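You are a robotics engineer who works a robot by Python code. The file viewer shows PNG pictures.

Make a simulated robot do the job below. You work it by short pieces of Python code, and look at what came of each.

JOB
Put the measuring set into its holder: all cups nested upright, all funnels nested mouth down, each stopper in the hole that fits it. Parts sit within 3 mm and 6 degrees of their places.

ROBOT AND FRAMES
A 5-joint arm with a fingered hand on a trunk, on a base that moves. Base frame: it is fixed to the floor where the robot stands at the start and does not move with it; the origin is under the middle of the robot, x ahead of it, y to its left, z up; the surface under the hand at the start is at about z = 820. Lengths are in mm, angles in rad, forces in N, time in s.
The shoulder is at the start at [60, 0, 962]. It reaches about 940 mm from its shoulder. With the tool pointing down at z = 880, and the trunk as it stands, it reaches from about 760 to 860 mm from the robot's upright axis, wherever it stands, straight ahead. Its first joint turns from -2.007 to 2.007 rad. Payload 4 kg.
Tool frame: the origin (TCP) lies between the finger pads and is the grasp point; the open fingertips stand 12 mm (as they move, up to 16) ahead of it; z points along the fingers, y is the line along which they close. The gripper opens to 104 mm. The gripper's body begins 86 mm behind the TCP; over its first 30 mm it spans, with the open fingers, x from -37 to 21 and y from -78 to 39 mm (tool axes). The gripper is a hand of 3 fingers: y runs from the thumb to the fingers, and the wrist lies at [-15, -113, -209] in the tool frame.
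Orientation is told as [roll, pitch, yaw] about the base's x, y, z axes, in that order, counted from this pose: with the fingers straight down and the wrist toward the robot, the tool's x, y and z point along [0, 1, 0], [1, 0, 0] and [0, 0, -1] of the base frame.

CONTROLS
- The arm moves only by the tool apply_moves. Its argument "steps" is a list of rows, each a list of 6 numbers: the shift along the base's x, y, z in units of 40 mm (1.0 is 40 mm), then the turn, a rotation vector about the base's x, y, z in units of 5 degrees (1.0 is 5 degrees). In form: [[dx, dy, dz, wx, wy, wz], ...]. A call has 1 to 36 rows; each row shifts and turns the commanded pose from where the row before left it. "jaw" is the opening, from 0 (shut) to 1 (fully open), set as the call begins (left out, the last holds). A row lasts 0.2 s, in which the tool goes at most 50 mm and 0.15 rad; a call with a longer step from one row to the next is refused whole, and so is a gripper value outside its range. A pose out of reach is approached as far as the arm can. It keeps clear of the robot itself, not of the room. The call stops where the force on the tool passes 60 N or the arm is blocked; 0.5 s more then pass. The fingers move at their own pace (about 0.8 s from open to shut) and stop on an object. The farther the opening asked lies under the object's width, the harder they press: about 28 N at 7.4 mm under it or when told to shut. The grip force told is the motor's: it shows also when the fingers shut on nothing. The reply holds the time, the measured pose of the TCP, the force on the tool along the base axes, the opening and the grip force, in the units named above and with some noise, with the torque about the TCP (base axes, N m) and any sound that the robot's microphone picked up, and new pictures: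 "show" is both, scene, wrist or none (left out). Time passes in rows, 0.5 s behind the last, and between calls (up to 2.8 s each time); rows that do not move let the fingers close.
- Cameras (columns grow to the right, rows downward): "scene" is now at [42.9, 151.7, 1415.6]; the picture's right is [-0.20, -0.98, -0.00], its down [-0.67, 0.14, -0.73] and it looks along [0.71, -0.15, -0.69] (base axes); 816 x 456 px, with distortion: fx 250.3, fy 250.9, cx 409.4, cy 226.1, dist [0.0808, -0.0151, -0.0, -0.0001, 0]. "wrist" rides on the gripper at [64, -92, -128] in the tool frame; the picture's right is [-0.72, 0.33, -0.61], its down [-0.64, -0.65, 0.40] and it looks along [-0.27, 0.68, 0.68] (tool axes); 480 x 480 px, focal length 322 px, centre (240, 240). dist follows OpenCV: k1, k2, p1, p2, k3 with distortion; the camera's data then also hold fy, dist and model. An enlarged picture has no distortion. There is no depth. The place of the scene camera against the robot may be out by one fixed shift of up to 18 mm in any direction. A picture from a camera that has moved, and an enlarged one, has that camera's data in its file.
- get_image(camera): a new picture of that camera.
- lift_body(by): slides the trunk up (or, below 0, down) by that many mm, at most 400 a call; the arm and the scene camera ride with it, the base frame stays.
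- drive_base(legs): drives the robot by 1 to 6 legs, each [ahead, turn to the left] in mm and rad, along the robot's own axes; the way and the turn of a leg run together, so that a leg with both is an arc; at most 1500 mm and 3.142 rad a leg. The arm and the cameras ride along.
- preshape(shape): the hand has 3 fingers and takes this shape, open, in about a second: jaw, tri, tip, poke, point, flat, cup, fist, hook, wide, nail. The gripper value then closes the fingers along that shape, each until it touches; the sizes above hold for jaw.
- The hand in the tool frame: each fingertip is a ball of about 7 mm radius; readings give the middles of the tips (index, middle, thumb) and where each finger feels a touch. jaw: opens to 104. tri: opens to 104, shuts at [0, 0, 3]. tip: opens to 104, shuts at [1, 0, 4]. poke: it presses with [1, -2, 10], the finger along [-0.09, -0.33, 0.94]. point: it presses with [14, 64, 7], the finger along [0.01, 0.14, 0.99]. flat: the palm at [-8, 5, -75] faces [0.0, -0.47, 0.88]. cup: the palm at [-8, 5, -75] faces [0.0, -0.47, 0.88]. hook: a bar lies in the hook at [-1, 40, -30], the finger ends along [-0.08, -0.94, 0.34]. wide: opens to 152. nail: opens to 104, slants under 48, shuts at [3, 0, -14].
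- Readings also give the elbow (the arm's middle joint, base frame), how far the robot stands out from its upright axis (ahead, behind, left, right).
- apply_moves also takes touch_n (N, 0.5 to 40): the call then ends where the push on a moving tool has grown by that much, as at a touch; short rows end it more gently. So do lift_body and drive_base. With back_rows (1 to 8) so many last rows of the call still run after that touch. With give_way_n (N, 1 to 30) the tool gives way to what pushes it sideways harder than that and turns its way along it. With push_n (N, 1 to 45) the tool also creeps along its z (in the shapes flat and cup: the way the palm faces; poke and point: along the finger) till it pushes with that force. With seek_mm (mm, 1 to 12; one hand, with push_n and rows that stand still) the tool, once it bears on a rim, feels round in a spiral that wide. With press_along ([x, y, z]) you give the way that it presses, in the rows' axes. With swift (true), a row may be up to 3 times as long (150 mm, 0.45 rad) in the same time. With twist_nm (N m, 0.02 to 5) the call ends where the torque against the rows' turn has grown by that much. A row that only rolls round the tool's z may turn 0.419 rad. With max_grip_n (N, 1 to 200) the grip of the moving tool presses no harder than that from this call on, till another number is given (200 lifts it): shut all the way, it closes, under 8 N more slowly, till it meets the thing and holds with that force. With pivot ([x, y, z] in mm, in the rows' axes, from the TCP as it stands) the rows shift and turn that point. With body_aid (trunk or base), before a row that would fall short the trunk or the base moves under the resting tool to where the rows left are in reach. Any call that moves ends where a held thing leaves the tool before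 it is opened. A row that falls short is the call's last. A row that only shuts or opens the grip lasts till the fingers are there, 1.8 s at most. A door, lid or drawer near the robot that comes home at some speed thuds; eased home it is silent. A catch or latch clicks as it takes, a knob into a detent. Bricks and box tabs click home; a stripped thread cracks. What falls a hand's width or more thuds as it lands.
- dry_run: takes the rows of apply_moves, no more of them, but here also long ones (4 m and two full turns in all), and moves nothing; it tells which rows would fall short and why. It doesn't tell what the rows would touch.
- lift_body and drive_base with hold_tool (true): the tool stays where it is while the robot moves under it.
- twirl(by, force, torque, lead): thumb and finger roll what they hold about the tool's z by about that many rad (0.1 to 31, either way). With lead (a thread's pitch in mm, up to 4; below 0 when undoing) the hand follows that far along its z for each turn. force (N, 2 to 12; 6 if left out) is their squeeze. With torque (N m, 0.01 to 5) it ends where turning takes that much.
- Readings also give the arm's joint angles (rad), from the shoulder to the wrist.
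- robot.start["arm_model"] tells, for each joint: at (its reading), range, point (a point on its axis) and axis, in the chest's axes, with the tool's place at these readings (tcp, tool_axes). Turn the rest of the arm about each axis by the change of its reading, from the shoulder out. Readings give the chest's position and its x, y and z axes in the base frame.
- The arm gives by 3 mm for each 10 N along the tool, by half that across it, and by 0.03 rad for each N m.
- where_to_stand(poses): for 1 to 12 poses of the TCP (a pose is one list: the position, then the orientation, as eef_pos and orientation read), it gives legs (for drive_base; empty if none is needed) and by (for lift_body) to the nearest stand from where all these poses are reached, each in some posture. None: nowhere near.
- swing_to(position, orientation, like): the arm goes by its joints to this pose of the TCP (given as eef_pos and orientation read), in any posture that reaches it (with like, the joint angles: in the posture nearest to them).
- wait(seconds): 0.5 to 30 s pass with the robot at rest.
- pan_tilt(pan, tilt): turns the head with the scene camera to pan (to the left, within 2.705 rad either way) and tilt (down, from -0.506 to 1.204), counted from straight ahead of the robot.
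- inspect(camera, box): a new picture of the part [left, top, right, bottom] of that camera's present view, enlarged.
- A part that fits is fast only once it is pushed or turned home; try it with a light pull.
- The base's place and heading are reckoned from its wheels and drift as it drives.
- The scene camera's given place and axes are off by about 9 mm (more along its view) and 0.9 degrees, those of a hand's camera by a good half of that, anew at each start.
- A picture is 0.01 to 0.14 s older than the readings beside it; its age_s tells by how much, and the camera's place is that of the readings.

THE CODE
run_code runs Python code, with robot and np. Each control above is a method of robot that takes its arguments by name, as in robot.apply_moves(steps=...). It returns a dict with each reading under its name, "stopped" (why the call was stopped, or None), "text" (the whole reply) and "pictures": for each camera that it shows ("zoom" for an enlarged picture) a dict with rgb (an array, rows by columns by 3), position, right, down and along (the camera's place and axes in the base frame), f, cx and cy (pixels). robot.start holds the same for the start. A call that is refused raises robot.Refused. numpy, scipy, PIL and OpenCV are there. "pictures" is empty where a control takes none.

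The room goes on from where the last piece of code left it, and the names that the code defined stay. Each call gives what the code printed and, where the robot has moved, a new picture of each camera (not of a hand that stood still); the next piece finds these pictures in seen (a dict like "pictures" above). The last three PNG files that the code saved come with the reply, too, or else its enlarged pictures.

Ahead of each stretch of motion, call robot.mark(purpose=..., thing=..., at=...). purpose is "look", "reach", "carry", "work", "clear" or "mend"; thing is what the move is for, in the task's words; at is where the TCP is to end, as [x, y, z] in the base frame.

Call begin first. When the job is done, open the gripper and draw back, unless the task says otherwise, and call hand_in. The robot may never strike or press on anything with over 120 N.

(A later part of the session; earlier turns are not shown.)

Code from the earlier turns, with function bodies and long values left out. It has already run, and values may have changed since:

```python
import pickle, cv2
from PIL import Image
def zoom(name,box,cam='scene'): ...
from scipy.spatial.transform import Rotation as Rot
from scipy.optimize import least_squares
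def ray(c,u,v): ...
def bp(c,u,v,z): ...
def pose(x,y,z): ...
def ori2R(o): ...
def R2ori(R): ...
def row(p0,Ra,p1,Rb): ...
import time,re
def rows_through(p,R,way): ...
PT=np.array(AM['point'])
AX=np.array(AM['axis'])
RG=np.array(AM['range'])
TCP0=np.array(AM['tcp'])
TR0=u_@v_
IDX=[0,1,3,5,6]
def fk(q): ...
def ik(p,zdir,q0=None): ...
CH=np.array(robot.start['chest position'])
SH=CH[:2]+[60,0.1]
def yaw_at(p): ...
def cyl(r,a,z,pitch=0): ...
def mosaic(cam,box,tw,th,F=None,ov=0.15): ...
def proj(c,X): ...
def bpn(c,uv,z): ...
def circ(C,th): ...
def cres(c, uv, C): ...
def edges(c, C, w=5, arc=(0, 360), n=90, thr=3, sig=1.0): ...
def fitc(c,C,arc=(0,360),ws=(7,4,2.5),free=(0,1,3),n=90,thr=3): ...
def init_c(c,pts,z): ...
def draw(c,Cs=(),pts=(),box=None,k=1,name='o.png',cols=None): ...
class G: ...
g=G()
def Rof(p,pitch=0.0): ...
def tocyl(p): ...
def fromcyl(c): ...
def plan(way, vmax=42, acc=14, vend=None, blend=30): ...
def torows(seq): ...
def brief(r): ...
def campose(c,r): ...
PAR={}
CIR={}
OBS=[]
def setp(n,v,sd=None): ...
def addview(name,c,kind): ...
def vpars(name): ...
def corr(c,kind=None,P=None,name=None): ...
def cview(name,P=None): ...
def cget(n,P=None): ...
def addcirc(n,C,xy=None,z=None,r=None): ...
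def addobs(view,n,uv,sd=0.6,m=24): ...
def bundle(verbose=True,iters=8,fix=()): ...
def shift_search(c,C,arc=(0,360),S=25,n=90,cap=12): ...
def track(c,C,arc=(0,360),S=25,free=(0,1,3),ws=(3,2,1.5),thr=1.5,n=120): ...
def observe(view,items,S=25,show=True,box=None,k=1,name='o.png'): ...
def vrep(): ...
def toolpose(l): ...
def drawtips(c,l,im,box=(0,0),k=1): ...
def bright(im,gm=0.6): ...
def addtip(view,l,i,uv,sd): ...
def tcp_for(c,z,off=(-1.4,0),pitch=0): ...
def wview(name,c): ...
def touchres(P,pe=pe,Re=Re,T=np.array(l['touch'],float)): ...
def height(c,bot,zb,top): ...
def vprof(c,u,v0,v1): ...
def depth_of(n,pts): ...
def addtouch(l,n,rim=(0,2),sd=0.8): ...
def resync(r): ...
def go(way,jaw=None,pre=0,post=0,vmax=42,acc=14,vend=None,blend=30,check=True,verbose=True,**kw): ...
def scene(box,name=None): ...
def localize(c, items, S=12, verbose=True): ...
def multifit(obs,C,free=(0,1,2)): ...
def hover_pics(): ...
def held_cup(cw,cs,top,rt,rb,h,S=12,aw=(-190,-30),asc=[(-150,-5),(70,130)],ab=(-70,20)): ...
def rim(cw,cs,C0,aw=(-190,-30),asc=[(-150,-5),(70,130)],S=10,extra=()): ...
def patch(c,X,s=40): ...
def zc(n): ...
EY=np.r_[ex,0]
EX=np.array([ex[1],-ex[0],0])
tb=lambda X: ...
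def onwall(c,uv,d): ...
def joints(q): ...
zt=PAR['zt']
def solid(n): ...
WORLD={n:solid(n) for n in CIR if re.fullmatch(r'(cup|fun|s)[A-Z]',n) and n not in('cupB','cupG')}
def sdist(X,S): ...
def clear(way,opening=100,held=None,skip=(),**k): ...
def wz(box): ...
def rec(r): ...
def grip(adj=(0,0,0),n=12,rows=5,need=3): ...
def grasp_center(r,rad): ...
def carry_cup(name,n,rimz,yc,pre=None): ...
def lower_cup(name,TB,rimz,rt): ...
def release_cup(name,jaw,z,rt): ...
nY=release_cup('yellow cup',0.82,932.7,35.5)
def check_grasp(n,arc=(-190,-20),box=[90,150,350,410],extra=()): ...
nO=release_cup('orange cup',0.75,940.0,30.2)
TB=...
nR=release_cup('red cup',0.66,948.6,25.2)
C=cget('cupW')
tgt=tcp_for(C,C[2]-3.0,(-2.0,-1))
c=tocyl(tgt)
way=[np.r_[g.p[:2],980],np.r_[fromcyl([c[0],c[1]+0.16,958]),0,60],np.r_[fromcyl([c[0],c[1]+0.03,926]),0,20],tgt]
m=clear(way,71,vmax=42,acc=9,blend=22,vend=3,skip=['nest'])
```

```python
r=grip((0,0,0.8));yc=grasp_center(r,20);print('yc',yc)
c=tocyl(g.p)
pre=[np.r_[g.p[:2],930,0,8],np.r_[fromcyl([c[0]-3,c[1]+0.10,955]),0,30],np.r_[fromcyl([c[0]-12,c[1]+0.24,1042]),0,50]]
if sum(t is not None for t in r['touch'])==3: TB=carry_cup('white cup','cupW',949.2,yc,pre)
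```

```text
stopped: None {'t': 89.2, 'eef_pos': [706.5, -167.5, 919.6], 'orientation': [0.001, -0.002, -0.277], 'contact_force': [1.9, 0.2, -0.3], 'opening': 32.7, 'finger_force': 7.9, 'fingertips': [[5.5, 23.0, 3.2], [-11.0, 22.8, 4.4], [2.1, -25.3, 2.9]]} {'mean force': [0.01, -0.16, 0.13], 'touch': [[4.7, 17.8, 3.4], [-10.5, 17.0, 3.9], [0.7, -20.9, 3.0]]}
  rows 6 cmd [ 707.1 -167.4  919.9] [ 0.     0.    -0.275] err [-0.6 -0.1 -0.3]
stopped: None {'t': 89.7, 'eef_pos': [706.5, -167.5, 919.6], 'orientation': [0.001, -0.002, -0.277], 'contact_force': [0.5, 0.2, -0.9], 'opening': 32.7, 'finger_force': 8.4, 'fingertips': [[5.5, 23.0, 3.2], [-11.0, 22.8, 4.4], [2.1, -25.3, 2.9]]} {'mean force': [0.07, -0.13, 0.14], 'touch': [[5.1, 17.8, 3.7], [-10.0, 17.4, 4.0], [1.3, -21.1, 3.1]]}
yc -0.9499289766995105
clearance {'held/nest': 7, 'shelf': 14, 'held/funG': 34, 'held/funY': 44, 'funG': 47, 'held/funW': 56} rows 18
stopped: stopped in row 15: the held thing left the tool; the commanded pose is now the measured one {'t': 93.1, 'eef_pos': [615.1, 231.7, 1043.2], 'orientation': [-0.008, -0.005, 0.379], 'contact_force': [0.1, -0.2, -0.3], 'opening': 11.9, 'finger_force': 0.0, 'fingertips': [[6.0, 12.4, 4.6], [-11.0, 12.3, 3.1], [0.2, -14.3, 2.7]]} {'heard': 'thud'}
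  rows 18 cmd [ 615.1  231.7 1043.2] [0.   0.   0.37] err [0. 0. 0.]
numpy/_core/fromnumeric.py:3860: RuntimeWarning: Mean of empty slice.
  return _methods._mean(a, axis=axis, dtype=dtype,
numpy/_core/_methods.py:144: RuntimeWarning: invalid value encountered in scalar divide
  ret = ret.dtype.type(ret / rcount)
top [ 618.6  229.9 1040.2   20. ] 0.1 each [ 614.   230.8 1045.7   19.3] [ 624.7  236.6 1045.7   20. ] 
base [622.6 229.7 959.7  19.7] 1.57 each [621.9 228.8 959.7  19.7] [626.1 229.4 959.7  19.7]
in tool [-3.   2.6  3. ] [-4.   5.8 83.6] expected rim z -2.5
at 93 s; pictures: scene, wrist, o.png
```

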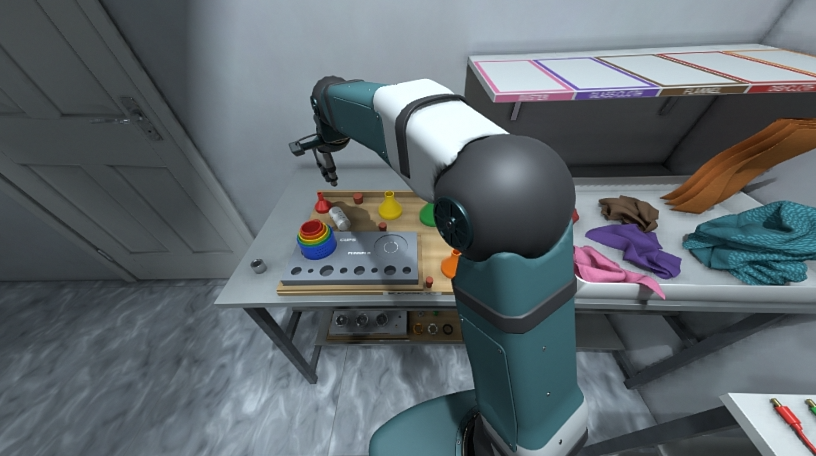

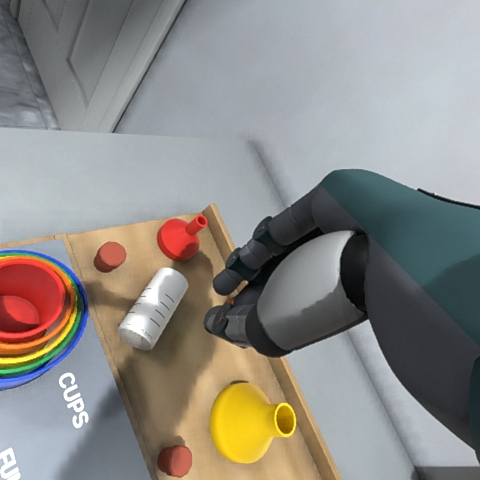

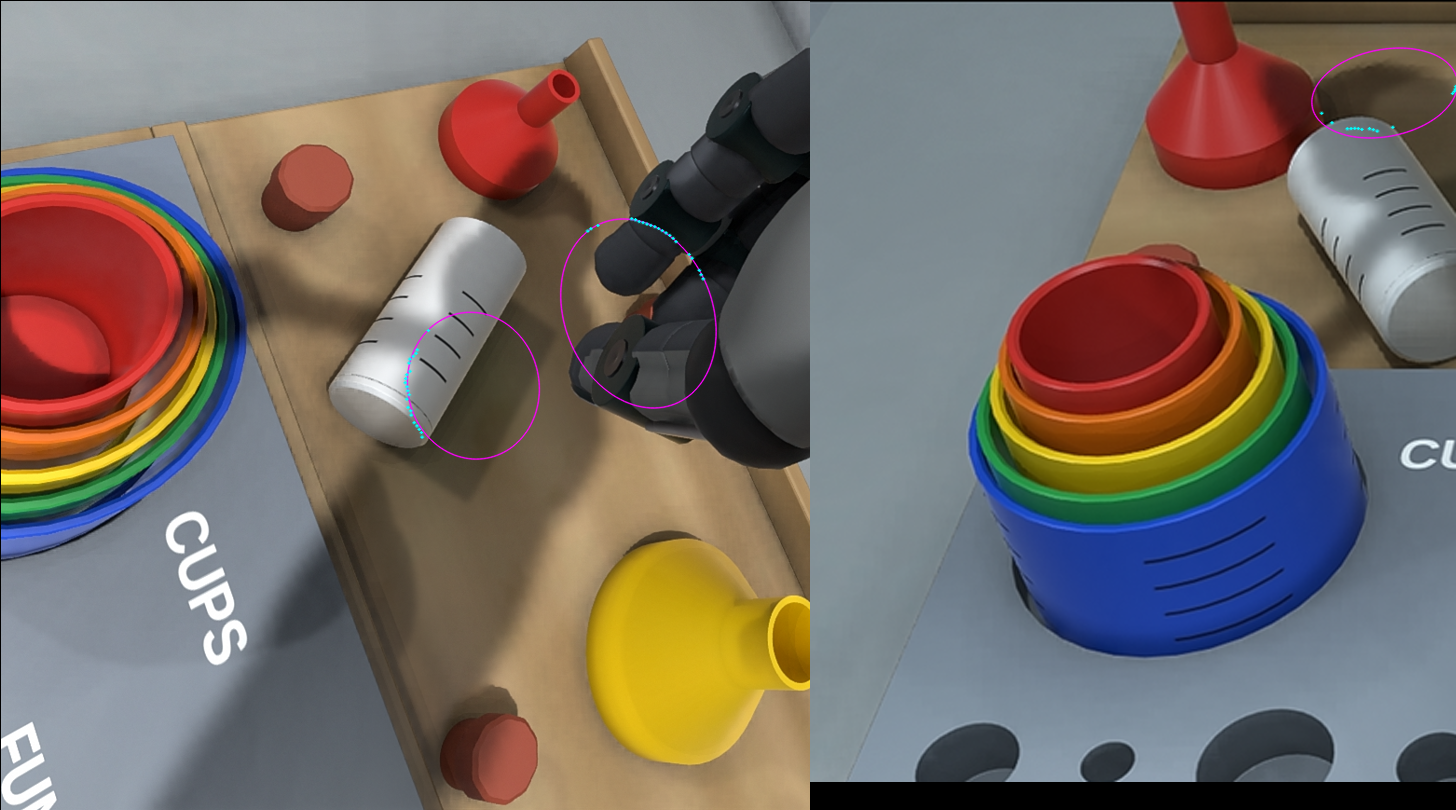

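```python
W11=mosaic('wrist',[0,195,320,480],130,130,F=1100);wview('W11',W11)
S11=scene([290,180,424,270],'S11');L11=g.log[-1]
cw=cview('W11');cs=cview('S11')
names=['sA','sC','funR','funRb','funY','funYb']
draw(cw,[cget(n) for n in names],name='o.png');draw(cs,[cget(n) for n in names+['sB']],name='o2.png',k=1.6);
```

```text
at 93 s; pictures: o.png, o2.png
```

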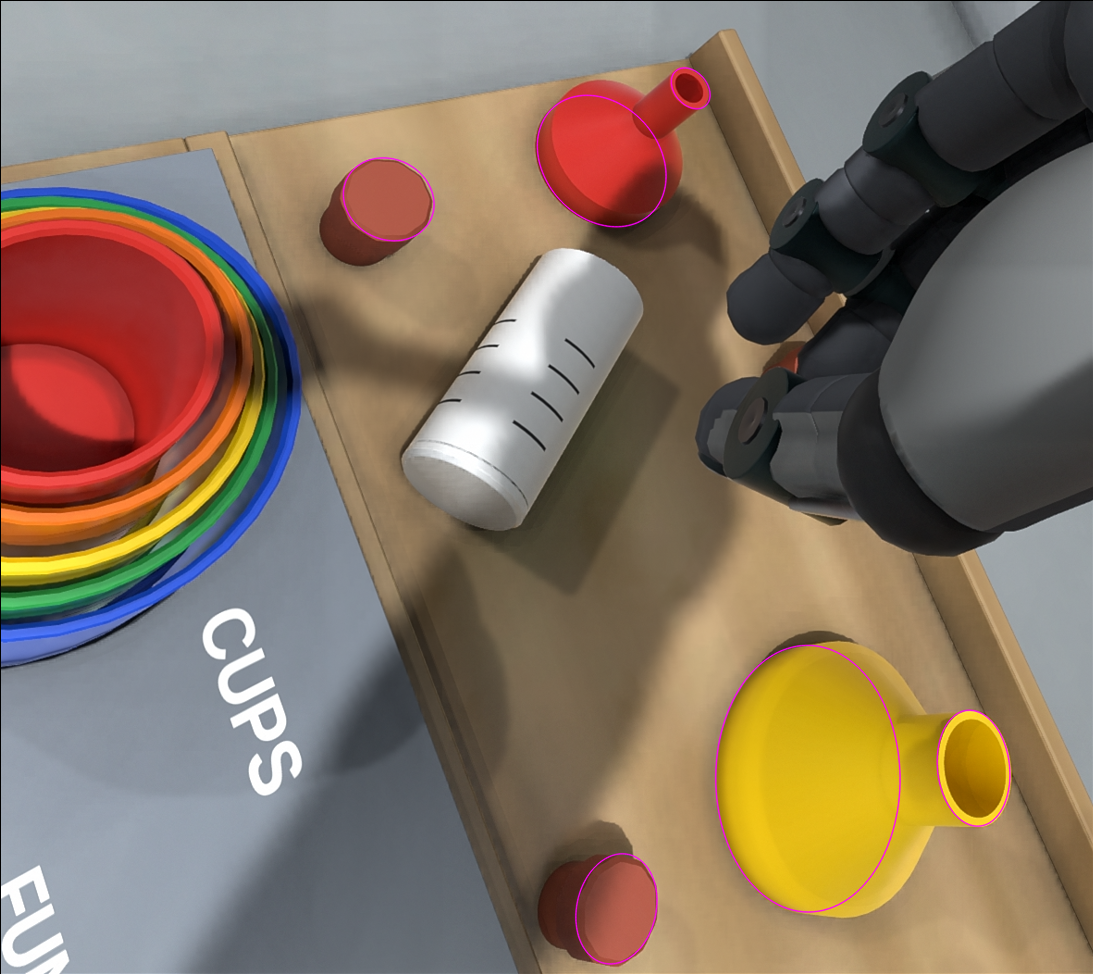

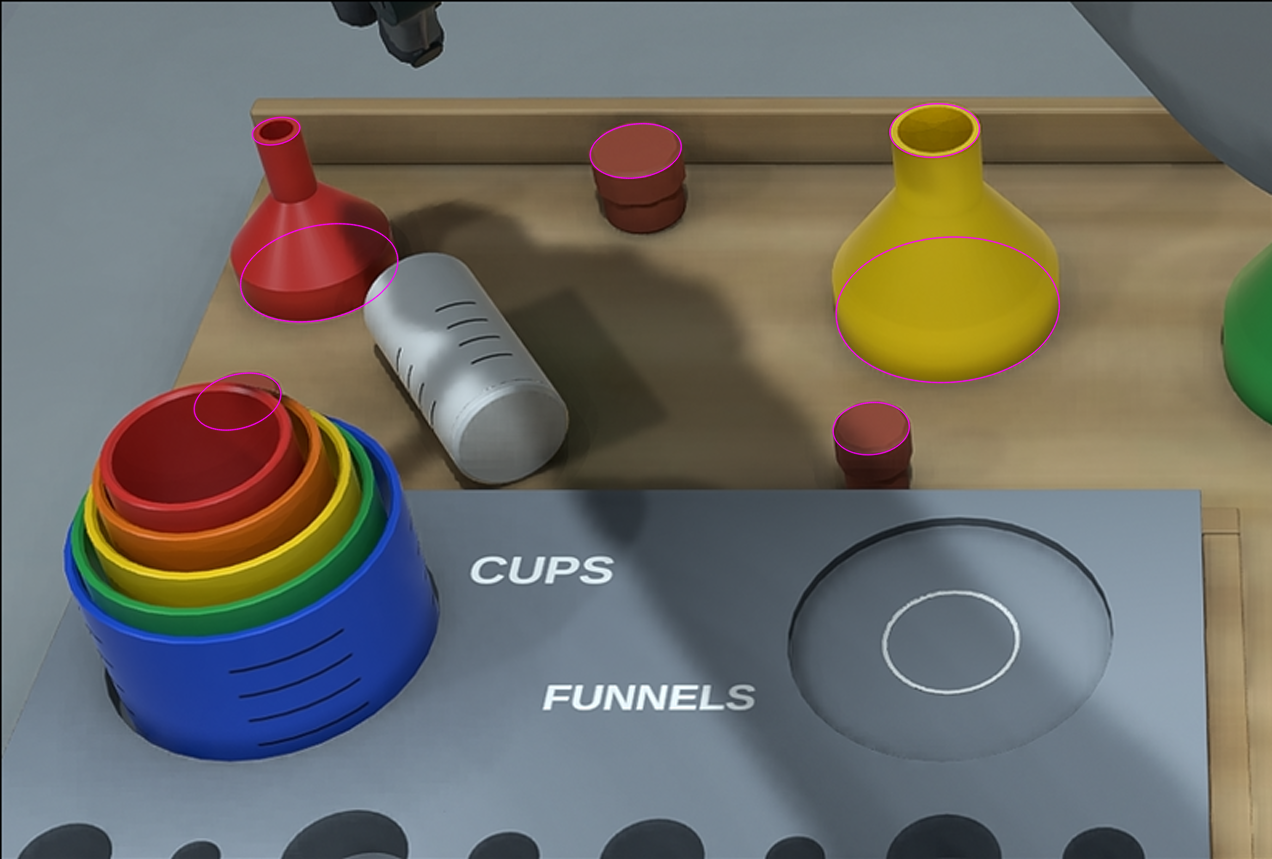

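```python
observe('W11',['sA','sC','funR','funRb','funY','funYb'],S=5,show=False)
observe('S11',['sB'],S=4,show=False)
for n,C,rn in(('nY',nY,'cupY.r'),('nO',nO,'cupO.r'),('nR',nR,'cupR.r')): addcirc(n,C,r=rn)
observe('S11',[('nR',(-150,150),1.0),('nO',(-75,75),1.0),('nY',(-75,75),1.0),('nG',(-75,75),1.0)],S=0,name='o2.png',box=[20,200,320,500],k=3)
bundle(verbose=False)
cw=cview('W11');draw(cw,[cget(n) for n in('nB','nG','nY','nO','nR')],box=[0,160,340,700],k=2,name='o3.png')
def cyl_lines(x,L=80.5,r=20):
    a=np.array([np.cos(x[2]),np.sin(x[2]),0]);b=np.r_[x[:2],zt+r];u=np.array([-a[1],a[0],0]);th=np.linspace(0,2*np.pi,100)
    ring=r*(np.outer(np.cos(th),u)+np.outer(np.sin(th),[0,0,1]));return b+ring,b+L*a+ring
def hull_res(c,x,pts):
    A,B=cyl_lines(x);h=cv2.convexHull(proj(c,np.r_[A,B]).astype(np.float32));return [cv2.pointPolygonTest(h,(float(p[0]),float(p[1])),True) for p in pts]
pw=[(402,462),(430,507),(495,530),(570,440),(620,350),(643,305),(610,262),(562,248),(500,310),(450,382)]
ps=np.array([(365,310),(430,253),(520,330),(569,420),(498,484),(410,395)])/1.6
b0=bpn(cw,[461,491],zt+20)[0]
s=least_squares(lambda x:np.r_[hull_res(cw,x,pw),hull_res(cs,x,ps)],[b0[0],b0[1],0.4],diff_step=[1e-4,1e-3,1e-2]);LY=s.x;print(LY,s.fun.round(1))
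mid=np.r_[LY[:2]+40.25*np.array([np.cos(LY[2]),np.sin(LY[2])]),zt+20];print('mid',mid,'yaw there',yaw_at(mid),'rel deg',np.degrees(LY[2]-yaw_at(mid)),'r',tocyl(mid))
im=cw['rgb'].copy()
for X in cyl_lines(LY): cv2.polylines(im,[proj(cw,X).astype(np.int32)],True,(255,0,255),1,cv2.LINE_AA)
Image.fromarray(im[150:620,300:750]).save('o.png')
for n in('nB','nG','nY','nO','nR','sB'): print(n,cget(n).round(1))
print('holder back edge',tb(bpn(cs,np.array([700,490])/1.6,PAR['zh'])[0]),'cup base',tb(np.r_[LY[:2],0]))
```

```text
sA [-0.8 -0.1  0.   0. ] 113 0.46
  sC [-0.2 -0.6  0.   0. ] 118 0.5
  funR [-0.6  0.3  0.   0. ] 120 0.14
  funRb [-0.7  0.2  0.   0.1] 46 0.12
  funY [ 0.3 -0.5  0.   0. ] 120 0.09
  funYb [-0.  -0.4  0.   0.1] 45 0.12
  sB [0.2 0.1 0.  0.1] 113 0.35
  nR [-0.   0.2  0.  -0.1] 92 0.22
  nO [-0.1 -0.1  0.   0.2] 49 0.06
  nY [0.1 0.2 0.  0. ] 50 0.09
  nG [ 0.1  0.1  0.  -0.1] 49 0.07
[637.84864091 230.35982116   0.39082269] [ 1.8 -3.9  1.1  0.1  0.8 -1.4 -2.3 -0.  -2.  -2.9  2.4 -0.1 -4.2  0.6  0.6  0.6]
mid [675.06362872 245.69302637 861.55321181] yaw there 0.35734333708935956 rel deg 1.9182255033229019 r [663.24883371   0.380293   861.55321181]
nB [556.5 299.4 918.   45.8]
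nG [554.3 299.9 926.4  40.7]
nY [554.4 299.3 934.5  35.5]
nO [554.2 299.8 944.2  30.2]
nR [557.4 302.  947.8  25.2]
sB [773.8 181.9 869.7  16.6]
holder back edge [542.4 290.  870.6] cup base [576.7 356.9   0. ]
at 93 s; pictures: o2.png, o3.png, o.png
```

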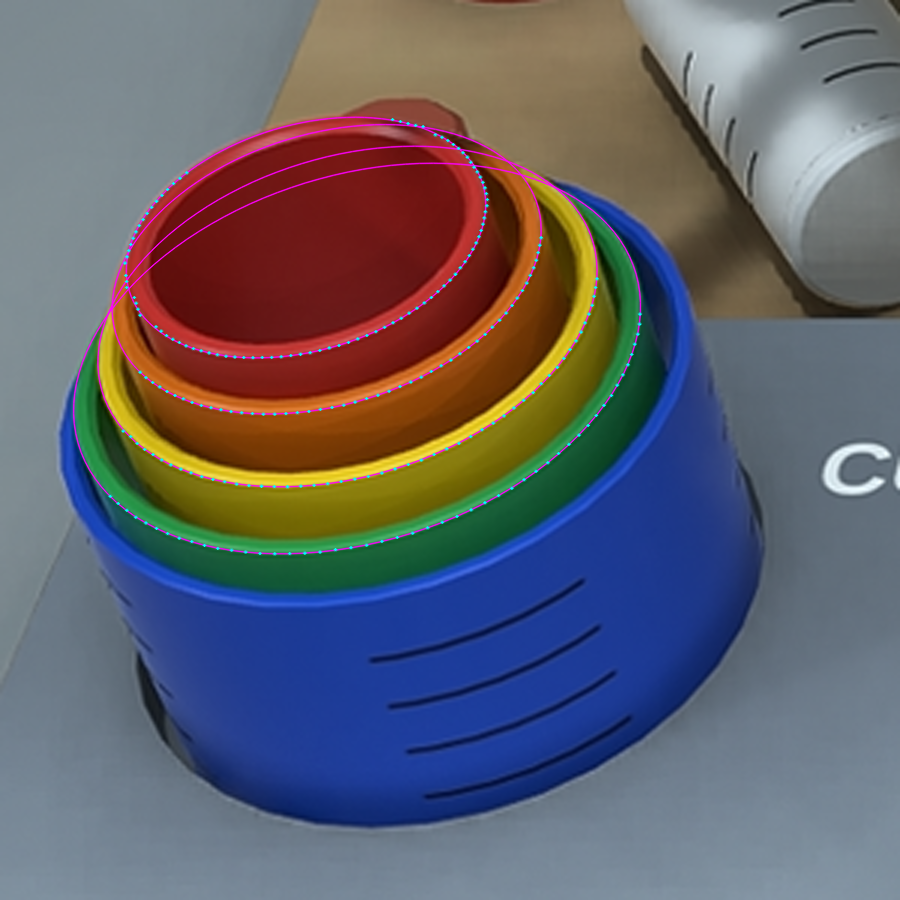

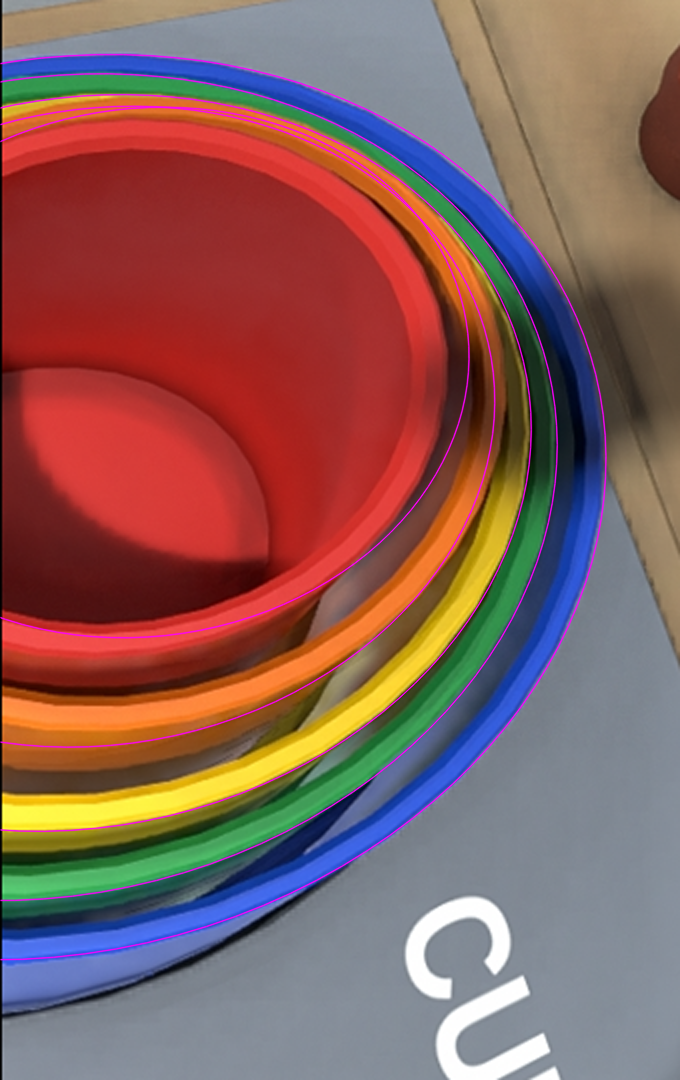

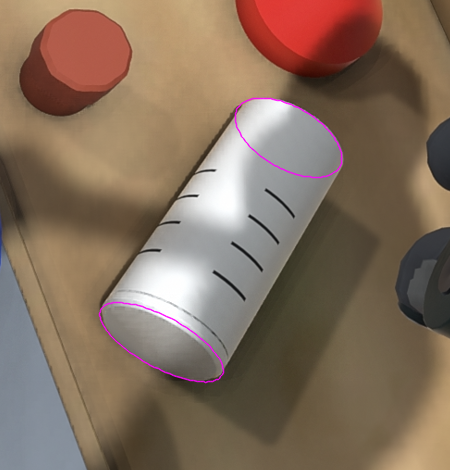

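```python
for n,C in(('nY',nY),('nO',nO),('nR',nR)):
    for k,v in zip(CIR[n][:3],C): PAR[k]=v
observe('W11',[('nR',(60,240),1.0),('nO',(60,150),1.0),('nY',(70,150),1.0),('nG',(70,160),1.0),('nB',(80,230),1.0)],S=0,name='o3.png',box=[0,160,340,700],k=2)
bundle(verbose=False)
for n in('nB','nG','nY','nO','nR','hC'): print(n,cget(n).round(1))
WT=TR0.T@AX[6];WT/=np.linalg.norm(WT);WR=TR0.T@(PT[5]-TCP0);print(WT,WR)
pk=np.array([0.6018,0.7986]);WT=np.array([0,0.6018,0.7986]);WR=np.array([-15.2,WR[1],WR[2]])
def R5(p,pitch,rho):
    L=ori2R([0,pitch,0])@Rot.from_rotvec(WT*rho).as_matrix();lat=-(L@WR)[1]
    d=np.array(p[:2])-SH;psi=np.arctan2(d[1],d[0])-np.arcsin(lat/np.hypot(*d));return Rot.from_rotvec([0,0,psi]).as_matrix()@L
def q5(p,R,q0=None):
    q=np.array(g.log[-1]['joint angles'] if q0 is None else q0,float)
    def res(x):
        qq=q.copy();qq[IDX]=x;pp,RR=fk(qq);return np.r_[pp+CH-p,200*Rot.from_matrix(RR@R.T).as_rotvec()]
    s=least_squares(res,q[IDX]);q[IDX]=s.x;return q,np.linalg.norm(s.fun)
def finger(t):
    M=np.array([33,-82.]);T=np.array([t,4.]);d=min(np.linalg.norm(T-M),88.9)
    ths=np.linspace(0,1.2,200);ch=48+26*np.exp(1j*ths)+15*np.exp(2j*ths);th=ths[np.argmin(abs(abs(ch)-d))]
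    a0=np.arctan2(-(T-M)[0],(T-M)[1])-np.angle(48+26*np.exp(1j*th)+15*np.exp(2j*th));u=lambda a:np.array([-np.sin(a),np.cos(a)])
    A=M+48*u(a0);B=A+26*u(a0+th);return [(T,6.8),(B,7.5),((A+B)/2,7.5),(A,9),((A+M)/2,9.5),(M,10)]
def hand(opening):
    t=opening/2+7;S=[]
    for x in(6,-11): S+=[(np.r_[x,p],r,'tip' if i==0 else 'finger') for i,(p,r) in enumerate(finger(t))]
    S+=[(np.array([0,-t,3]),7,'tip'),(np.array([0,-(t*.75+14),-16]),9,'thumb'),(np.array([0,-(t*.45+28),-42]),12,'thumb'),(np.array([0,-55,-72]),19,'thumb')]
    S+=[(np.array([-8,y,-105]),30,'body') for y in(-49,-20,10)]+[(np.array([-15,-71,-153]),50,'flange'),(WR,50,'wrist'),(np.array([72,-104,-148]),25,'cam'),(np.array([40,-95,-150]),16,'cam')]
    return np.array([s[0] for s in S]),np.array([s[1] for s in S]),[s[2] for s in S]
c=cview('M0');hb=[tb(bpn(c,uv,PAR['zh'])[0]) for uv in([78,664],[885,664],[877,378],[200,378])];print('holder',hb)
lip=tb(bpn(c,[800,174],zt)[0]);print('lip',lip,height(c,(800,174),zt,(800,141))[1]-zt,'tray right',tb(bpn(c,[1560,560],zt)[0]),'left',tb(bpn(c,[235,320],zt)[0]))
for pitch,rho in((0.644,1.57),(0.644,-1.57),(0,0.5)):
    R=R5(mid,pitch,rho);print(pitch,rho,R.T.round(2).tolist(),q5(mid,R))
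```

```text
nR [ 0.5  0.6  0.  -0.3] 34 0.63
  nO [-1.7  0.5  0.   0.9] 26 0.36
  nY [-0.8  0.2  0.   0.1] 26 0.21
  nG [ 0.   0.1  0.  -0.1] 30 0.24
  nB [-0.4  0.1  0.   0.1] 47 0.27
nB [556.3 299.4 918.2  45.8]
nG [554.4 300.1 926.2  40.7]
nY [554.4 299.4 934.5  35.5]
nO [556.4 300.6 942.1  30.2]
nR [555.8 301.8 949.1  25.2]
hC [556.4 300.2 870.6  47.7]
[-0.00003361  0.60184686  0.79861152] [ -15.05570446 -113.46241935 -209.25282592]
holder [array([372.8, 472.5, 870.6]), array([372.8, 133.6, 870.6]), array([542.1, 133.8, 870.6]), array([542.5, 473.4, 870.6])]
lip [747.8 176.8 841.6] 24.782251245960765 tray right [ 450.3 -185.1  841.6] left [616.7 485.6 841.6]
0.644 1.57 [[0.95, 0.32, 0.0], [0.26, -0.76, -0.6], [-0.19, 0.57, -0.8]] (array([-0.32703739,  0.91946782,  0.        ,  0.8704001 ,  0.        ,  1.34990788,  1.56999863]), 0.018092074539960683)
0.644 -1.57 [[-0.91, -0.42, -0.0], [-0.33, 0.73, -0.6], [0.25, -0.55, -0.8]] (array([-0.43354362,  1.11248456,  0.        ,  0.51044409,  0.        ,  1.51677003, -1.56992983]), 0.029514104266877488)
0 0.5 [[0.07, 0.95, 0.29], [1.0, -0.06, -0.06], [-0.04, 0.29, -0.96]] (array([-0.33480515,  0.59194088,  0.        ,  1.54419817,  0.        ,  0.3595918 ,  0.50016179]), 0.012220773418290483)
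at 93 s; pictures: o3.png
```

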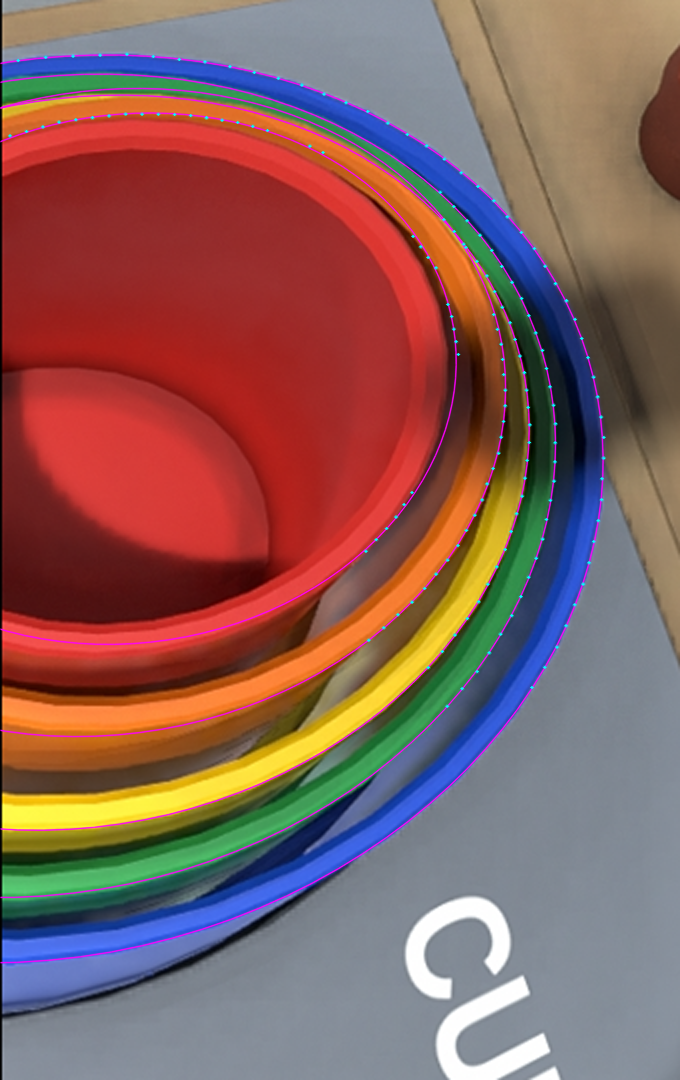

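```python
OBS[:]=[o for o in OBS if not(o[0]=='W11' and o[1] in('nR','nO','nY'))]
g.rho=0.0;g.R=ori2R(L11['orientation'])
def Rof(p,pitch=0.0,rho=0.0): return R5(p,pitch,rho)
def plan(way,vmax=42,acc=14,vend=None,blend=30,start=None):
    # way entries: x,y,z[,pitch[,blend[,rho]]]
    s0=start or (g.p,g.pitch,g.rho)
    pts=[np.r_[tocyl(s0[0]),s0[1],s0[2]]];bl=[0]
    for w in way:
        pts.append(np.r_[tocyl(w[:3]),w[3] if len(w)>3 else pts[-1][3],w[5] if len(w)>5 else pts[-1][4]]);bl.append(w[4] if len(w)>4 else blend)
    def dist(a,b): return np.sqrt((a[0]-b[0])**2+((a[0]+b[0])/2*(a[1]-b[1]))**2+(a[2]-b[2])**2+(330*(a[3]-b[3]))**2+(330*(a[4]-b[4]))**2)
    D=[pts[0]]
    for i in range(1,len(pts)-1):
        a,b,c=pts[i-1],pts[i],pts[i+1];la,lc=max(dist(a,b),1e-6),max(dist(b,c),1e-6)
        ba=min(bl[i],la*(0.5 if i>1 else 0.9));bc=min(bl[i],lc*(0.5 if i<len(pts)-2 else 0.9))
        s=b+(a-b)*ba/la;e=b+(c-b)*bc/lc
        D+=list(np.linspace(D[-1],s,20)[1:])
        D+=[(1-t)**2*s+2*t*(1-t)*b+t*t*e for t in np.linspace(0,1,16)[1:]]
    D+=list(np.linspace(D[-1],pts[-1],20)[1:]);D=np.array(D)
    L=np.r_[0,np.cumsum([dist(D[i],D[i+1]) for i in range(len(D)-1)])]+np.arange(len(D))*1e-9
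    tot=L[-1];ve=vend or acc*0.5
    for n in range(1,200):
        k=np.arange(n);v=np.minimum(np.minimum(acc*(k+0.7),ve+acc*0.8*(n-1-k)),vmax)
        if v.sum()>=tot:break
    s=np.cumsum(v)*tot/v.sum()
    C=np.stack([np.interp(s,L,D[:,j]) for j in range(5)],1)
    return [(fromcyl(c),c[3],c[4]) for c in C]
def torows(seq):
    p,R=g.p,g.R;out=[]
    for q,pi,ro in seq:
        Q=Rof(q,pi,ro);out.append([float(x) for x in row(p,R,q,Q)]);p,R=q,Q
    return out
def go(way,jaw=None,pre=0,post=0,vmax=42,acc=14,vend=None,blend=30,check=True,verbose=True,**kw):
    start=(g.p,g.pitch,g.rho)
    seq=plan(way,vmax,acc,vend,blend) if way else []
    seq=[start]*pre+seq;seq=seq+[seq[-1] if seq else start]*post
    rows=torows(seq)
    if check and way:
        d=robot.dry_run(steps=rows)
        if d.get('would fall short'): raise RuntimeError(d['text'])
    if jaw is not None: kw['jaw']=jaw
    r=robot.apply_moves(steps=rows,**kw)
    g.p,g.pitch,g.rho=seq[-1];e=np.array(r['eef_pos']);g.R=Rof(g.p,g.pitch,g.rho)
    if r['stopped']:
        m=re.search(r'row (\d+)',r['stopped']);k=int(m.group(1)) if m else len(seq)
        a=([start]+seq)[k-1];b=seq[k-1];dd=b[0]-a[0];t=((e-a[0])@dd)/(dd@dd) if dd@dd>1e-9 else 0;tc=np.clip(t,0,1)
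        g.pitch=a[1]+tc*(b[1]-a[1]);g.rho=a[2]+tc*(b[2]-a[2])
        if "row's line" in r['stopped']: g.p=a[0]+t*dd;g.R=Rof(g.p,g.pitch,g.rho)
        else: g.p=e;g.R=ori2R(r['orientation'])
    rec(r)
    if verbose: brief(r);print('  rows',len(rows),'cmd',g.p.round(1),R2ori(g.R).round(3),'err',(e-g.p).round(1),Rot.from_matrix(ori2R(r['orientation'])@g.R.T).as_rotvec().round(3))
    return r
BOX={'holder':([372.8,133.6,zt],[542.3,473,870.6]),'strip':([359,120,zt],[556,486,zt+9]),'lip':([747.8,-186,zt],[756,486,zt+26]),'shelf':([617,-1500,1203],[990,-33,1218]),'tray':([350,-186,800],[756,486,zt]),'bin':([360,-900,820],[800,-205,925])}
def bdist(X,b):
    T=np.c_[X@EX,X@EY,X[:,2]];d=np.maximum(np.array(b[0])-T,T-np.array(b[1]));return np.linalg.norm(np.maximum(d,0),axis=1)+np.minimum(d.max(1),0)
def lying_dist(X,x):
    a=np.array([np.cos(x[2]),np.sin(x[2]),0]);D=X-np.r_[x[:2],zt+20];s=D@a;rho=np.linalg.norm(D-np.outer(s,a),axis=1)
    d=np.c_[np.abs(s-40.25)-40.25,rho-20];return np.linalg.norm(np.maximum(d,0),axis=1)+np.minimum(d.max(1),0)
def clear(way,opening=100,held=None,heldpts=None,skip=(),lying=None,start=None,top=7,**k):
    s0=start or (g.p,g.pitch,g.rho);seq=[s0]+plan(way,start=s0,**k);res={}
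    def upd(n,v): res[n]=min(res.get(n,1e9),v)
    th=np.linspace(0,6.283,24);HP,HR,HN=hand(opening);HN=np.array(HN)
    if held: heldpts=np.concatenate([np.c_[r_*np.cos(th),r_*np.sin(th),np.full(24,d)] for d,r_ in held for r_ in(r_,r_*.6,r_*.2)])
    for a,b in zip(seq[:-1],seq[1:]):
        for t in np.linspace(0,1,5):
            p=a[0]+t*(b[0]-a[0]);R=Rof(p,a[1]+t*(b[1]-a[1]),a[2]+t*(b[2]-a[2]));F=HP@R.T+p
            fs={n:(lambda X,S=S:sdist(X,S)) for n,S in WORLD.items()};fs.update({n:(lambda X,B=B:bdist(X,B)) for n,B in BOX.items()})
            if lying is not None: fs['lying']=lambda X:lying_dist(X,lying)
            for n,f in fs.items():
                if n in skip: continue
                d=f(F)-HR;i=np.argmin(d);upd(HN[i]+'/'+n,d[i])
                if heldpts is not None: upd('held/'+n,f(heldpts@R.T+p).min())
    out={};
    for n,v in sorted(res.items(),key=lambda x:x[1]):
        key=(n.startswith('held'),n.split('/')[1])
        if key not in out: out[key]=(str(n),round(float(v),1))
    qs=np.array([q5(s[0],Rof(*s))[0] for s in seq[::3]+[seq[-1]]])
    print('clearance',dict(list(out.values())[:top]),'rows',len(seq)-1,'joint margin',np.minimum(qs-RG[:,0],RG[:,1]-qs).min(0)[IDX].round(2))
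    return min(res.values())
PV=np.arcsin(0.6018)
def solve_rho(p,pitch,f,r0): return least_squares(lambda x:f(Rof(p,pitch,x[0])),[r0]).x[0]
av=np.array([np.cos(LY[2]),np.sin(LY[2]),0]);CT=np.array([-1.0,-1,8.0])  # cup axis point in the tool
rho1=solve_rho(mid,PV,lambda R:R[:,1]@av,1.55);R1=Rof(mid,PV,rho1);p1=mid-R1@CT;rho1=solve_rho(p1,PV,lambda R:R[:,1]@av,1.55);R1=Rof(p1,PV,rho1);p1=mid-R1@CT
print(p1,rho1,'tip heights',(hand(38)[0][[0,6,12]]@R1.T+p1)[:,2]-zt,(hand(52)[0][[0,6,12]]@R1.T+p1)[:,2]-zt)
pa=p1+[0,0,5]-R1[:,2]*32
wayA=[np.r_[p1[:2]+[-8,-25],960,PV*0.9,40,rho1*0.85],np.r_[pa,PV,10,rho1]]
clear(wayA,54,lying=LY,vmax=42,acc=12)
clear([np.r_[p1+[0,0,4.5],PV,10,rho1]],54,lying=LY,start=(pa,PV,rho1))
def cyl_pts(c,a,s0,s1,r=20):
    u=np.cross(a,[0.3,0.5,0.81]);u/=np.linalg.norm(u);v=np.cross(a,u);th=np.linspace(0,6.283,20)
    return np.concatenate([c+s*a+r*(np.outer(np.cos(th),u)+np.outer(np.sin(th),v)) for s in np.linspace(s0,s1,5)])
HPT=cyl_pts(CT,R1.T@av,-40.25,40.25)
def tcp_of(c,pitch,rho,ct):
    p=np.array(c,float)
    for _ in range(4): p=c-Rof(p,pitch,rho)@ct
    return p
rho2=rho1-np.radians(132);c2=np.r_[fromcyl([632,0.30,0])[:2],zt+20];cm=np.r_[fromcyl([634,0.33,0])[:2],zt+22.5];cm0=np.r_[fromcyl([650,0.36,0])[:2],zt+22.5]
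wayB=[np.r_[tcp_of(cm0,PV,rho1-0.45,CT),PV,40,rho1-0.45],np.r_[tcp_of(cm,PV,0.3,CT),PV,60,0.3],np.r_[tcp_of(c2+[0,0,1],PV,rho2,CT),PV,10,rho2]]
clear(wayB,38,heldpts=HPT,start=(p1,PV,rho1),vmax=36,acc=12,top=10)
```

```text
[678.12631568 240.88390854 867.34046801] 1.497179245780687 tip heights [ 6.94555823  6.9450804  39.03870498] [ 2.73281227  2.73233444 43.25145095]
clearance {'tip/lying': 24.1, 'tip/tray': 25.9, 'finger/sB': 45.9, 'finger/funY': 49.2, 'tip/sA': 63.9, 'tip/strip': 69.8, 'tip/nest': 72.8} rows 18 joint margin [1.58 0.6  0.71 0.54 1.5 ]
clearance {'tip/tray': -0.2, 'tip/lying': 6.4, 'tip/sA': 33.8, 'finger/sB': 42.6, 'finger/funY': 49.2, 'tip/strip': 50.3, 'tip/holder': 51.6} rows 3 joint margin [1.64 1.25 0.71 0.54 1.5 ]
clearance {'held/tray': 0.0, 'tip/tray': 0.1, 'held/strip': 8.9, 'held/holder': 20.7, 'finger/sB': 29.2, 'held/funY': 31.3, 'held/funR': 33.9, 'held/sA': 34.2, 'tip/sA': 36.0, 'tip/strip': 37.3} rows 25 joint margin [1.62 1.25 0.48 0.48 1.5 ]
at 93 s; pictures: none, as the robot has not moved
```

```python
robot.mark(purpose='mend',thing='white cup',at=pa.round().tolist())
r=go(wayA,jaw=0.5,vmax=42,acc=12,vend=4)
def show_lying(c,x,name,k=1):
    im=c['rgb'].copy()
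    for X in cyl_lines(x): cv2.polylines(im,[(proj(c,X)*16).astype(np.int32)],True,(255,0,255),1,cv2.LINE_AA,4)
    l=dict(g.log[-1]);pe,Re=np.array(l['eef_pos']),ori2R(l['orientation'])
    for t in np.array(l['fingertips'])@Re.T+pe:
        u,v=proj(c,t)[0];d=(t-c['position'])@c['along'];cv2.circle(im,(int(u*16),int(v*16)),int(16*c['f']*7/d),(0,255,255),1,cv2.LINE_AA,4)
    Image.fromarray(cv2.resize(im,None,fx=k,fy=k,interpolation=cv2.INTER_CUBIC)).save(name)
cw=corr(wz([60,150,380,470]));show_lying(cw,LY,'o.png',1.7)
cs=corr(scene([290,180,424,254]));show_lying(cs,LY,'o2.png',1.5)
```

```text
stopped: None {'t': 97.3, 'eef_pos': [684.8, 223.8, 898.0], 'orientation': [0.0, 0.646, -1.212], 'contact_force': [-0.2, 0.3, -1.0], 'opening': 49.2, 'finger_force': 0.0, 'fingertips': [[6.1, 32.1, 4.3], [-11.1, 31.6, 4.1], [-0.1, -33.4, 3.1]]} {}
  rows 18 cmd [685.5 223.1 897.9] [ 0.     0.646 -1.209] err [-0.7  0.7  0.1] [ 0.     0.    -0.003]
at 97 s; pictures: scene, wrist, o.png, o2.png
```

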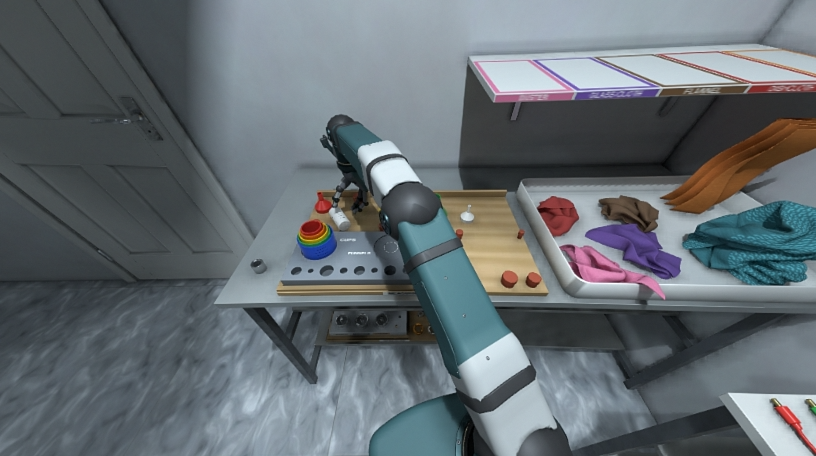

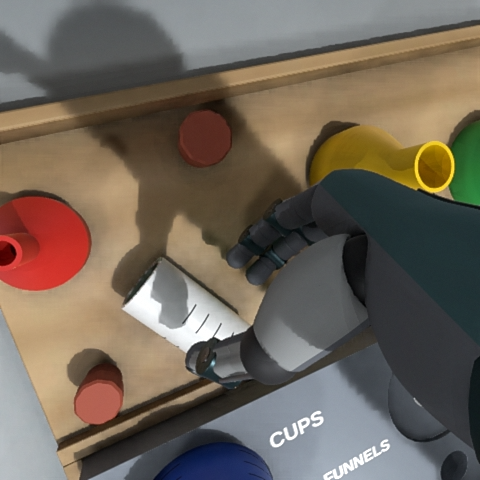

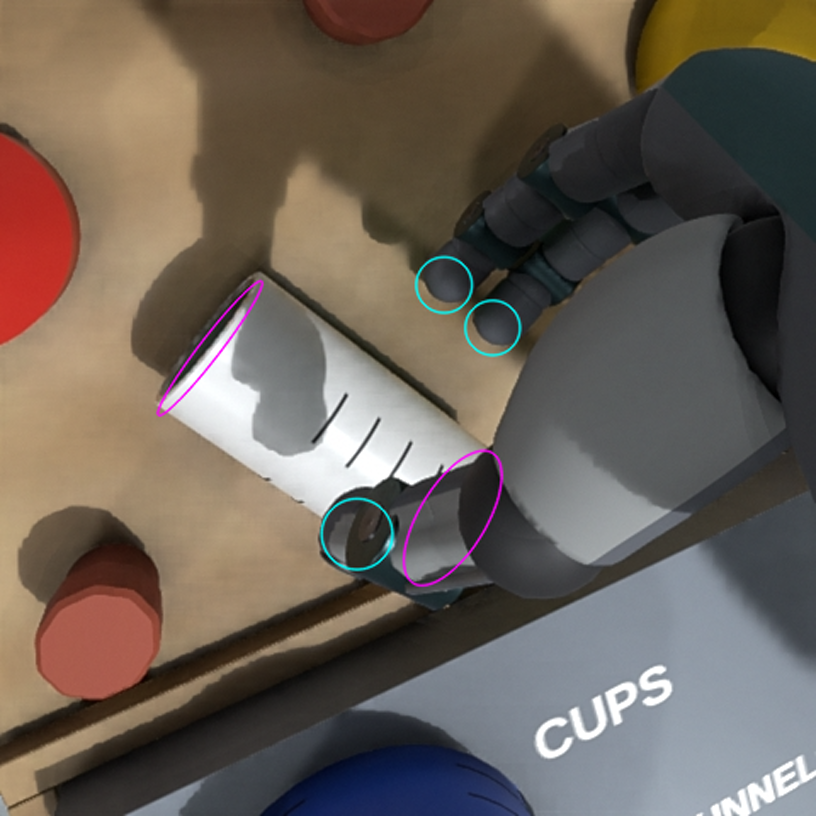

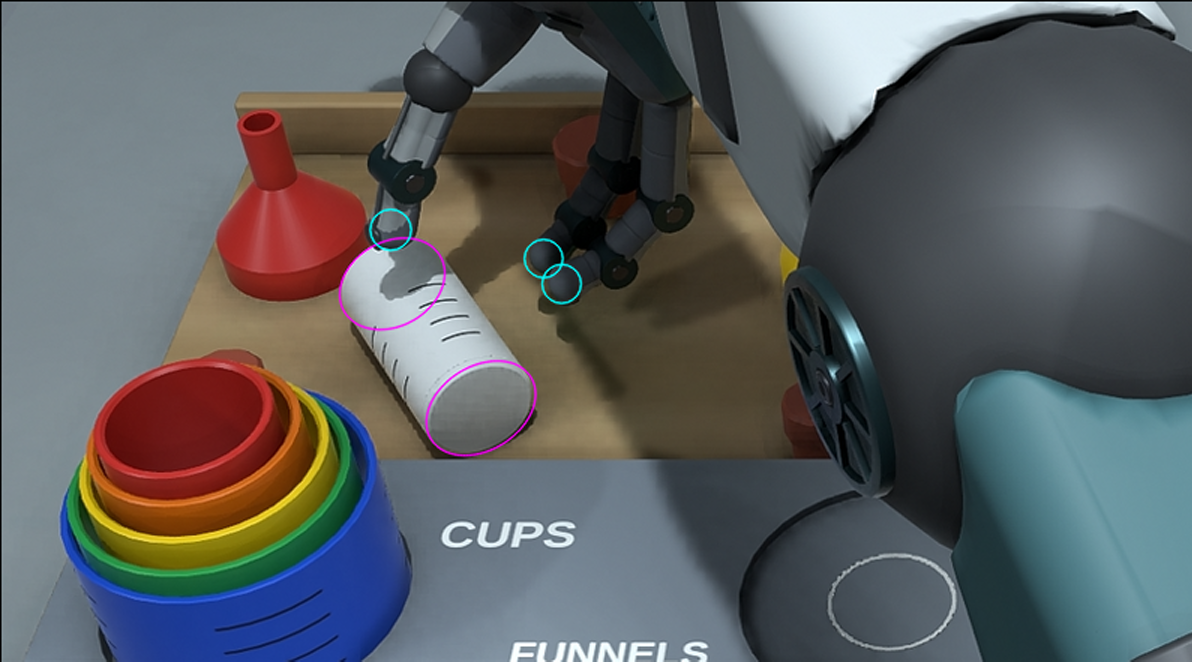

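```python
robot.mark(purpose='mend',thing='white cup',at=p1.round().tolist())
r=go([np.r_[p1+[0,0,4.6],PV,10,rho1]],vmax=5,acc=5,vend=3,touch_n=3.5)
if not r['stopped']:
    r=go([np.r_[p1+[0,0,0.8],PV,10,rho1]],jaw=0.0,max_grip_n=6,vmax=1.0,acc=2,vend=1,post=3)
    print(r['text'])
cs=corr(scene([290,180,424,254]));show_lying(cs,LY,'o2.png',1.5)
```

```text
stopped: None {'t': 99.3, 'eef_pos': [677.2, 238.9, 871.8], 'orientation': [0.001, 0.646, -1.185], 'contact_force': [0.6, 0.1, -0.8], 'opening': 49.2, 'finger_force': 0.1, 'fingertips': [[6.1, 32.1, 4.3], [-11.1, 31.6, 4.1], [-0.1, -33.4, 3.1]]} {}
  rows 8 cmd [678.1 240.9 871.9] [ 0.     0.646 -1.18 ] err [-0.9 -2.  -0.1] [ 0.    -0.001 -0.006]
stopped: None {'t': 100.9, 'eef_pos': [676.8, 239.5, 869.3], 'orientation': [0.003, 0.646, -1.185], 'contact_force': [0.9, 1.5, 3.0], 'opening': 31.1, 'finger_force': 6.0, 'fingertips': [[6.1, 19.4, 4.1], [-10.8, 21.2, 4.4], [0.5, -25.1, 2.9]]} {'mean force': [0.05, 0.68, 3.08], 'touch': [[6.5, 14.8, 5.2], [-11.2, 14.9, 5.4], [-0.4, -20.0, 5.5]]}
  rows 7 cmd [678.1 240.9 868.1] [ 0.     0.646 -1.18 ] err [-1.3 -1.4  1.2] [ 0.001 -0.002 -0.007]
t: 100.9
eef_pos: [676.8, 239.5, 869.3]
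orientation: [0.003, 0.646, -1.185]
contact_force: [0.9, 1.5, 3.0]
mean force: [0.05, 0.68, 3.08]
ft_torque: [0.08, 0.04, 0.02]
opening: 31.1
finger_force: 6.0
shape: jaw
fingertips: [[6.1, 19.4, 4.1], [-10.8, 21.2, 4.4], [0.5, -25.1, 2.9]]
touch: [[6.5, 14.8, 5.2], [-11.2, 14.9, 5.4], [-0.4, -20.0, 5.5]]
joint angles: [-0.314, 0.927, 0.0, 0.84, 0.0, 1.375, 1.499]
elbow: [339.7, 92.7, 1138.5]
joints allow a turn about the tool's z of: [0.175, 0.0]
trunk travel left (down, up): [-475.0, 515.0]
robot x, y, heading: [0.3, -1.4, -0.0]
stands out: [758.0, 286.0, 326.0, 326.0]
chest position: [0.4, 0.1, 962.0]
chest axes: [[1.0, 0.0001, 0.0002], [-0.0001, 1.0, -0.0001], [-0.0002, 0.0001, 1.0]]
head pan, tilt: [-0.202, 0.757]
at 101 s; pictures: scene, wrist, o2.png
```

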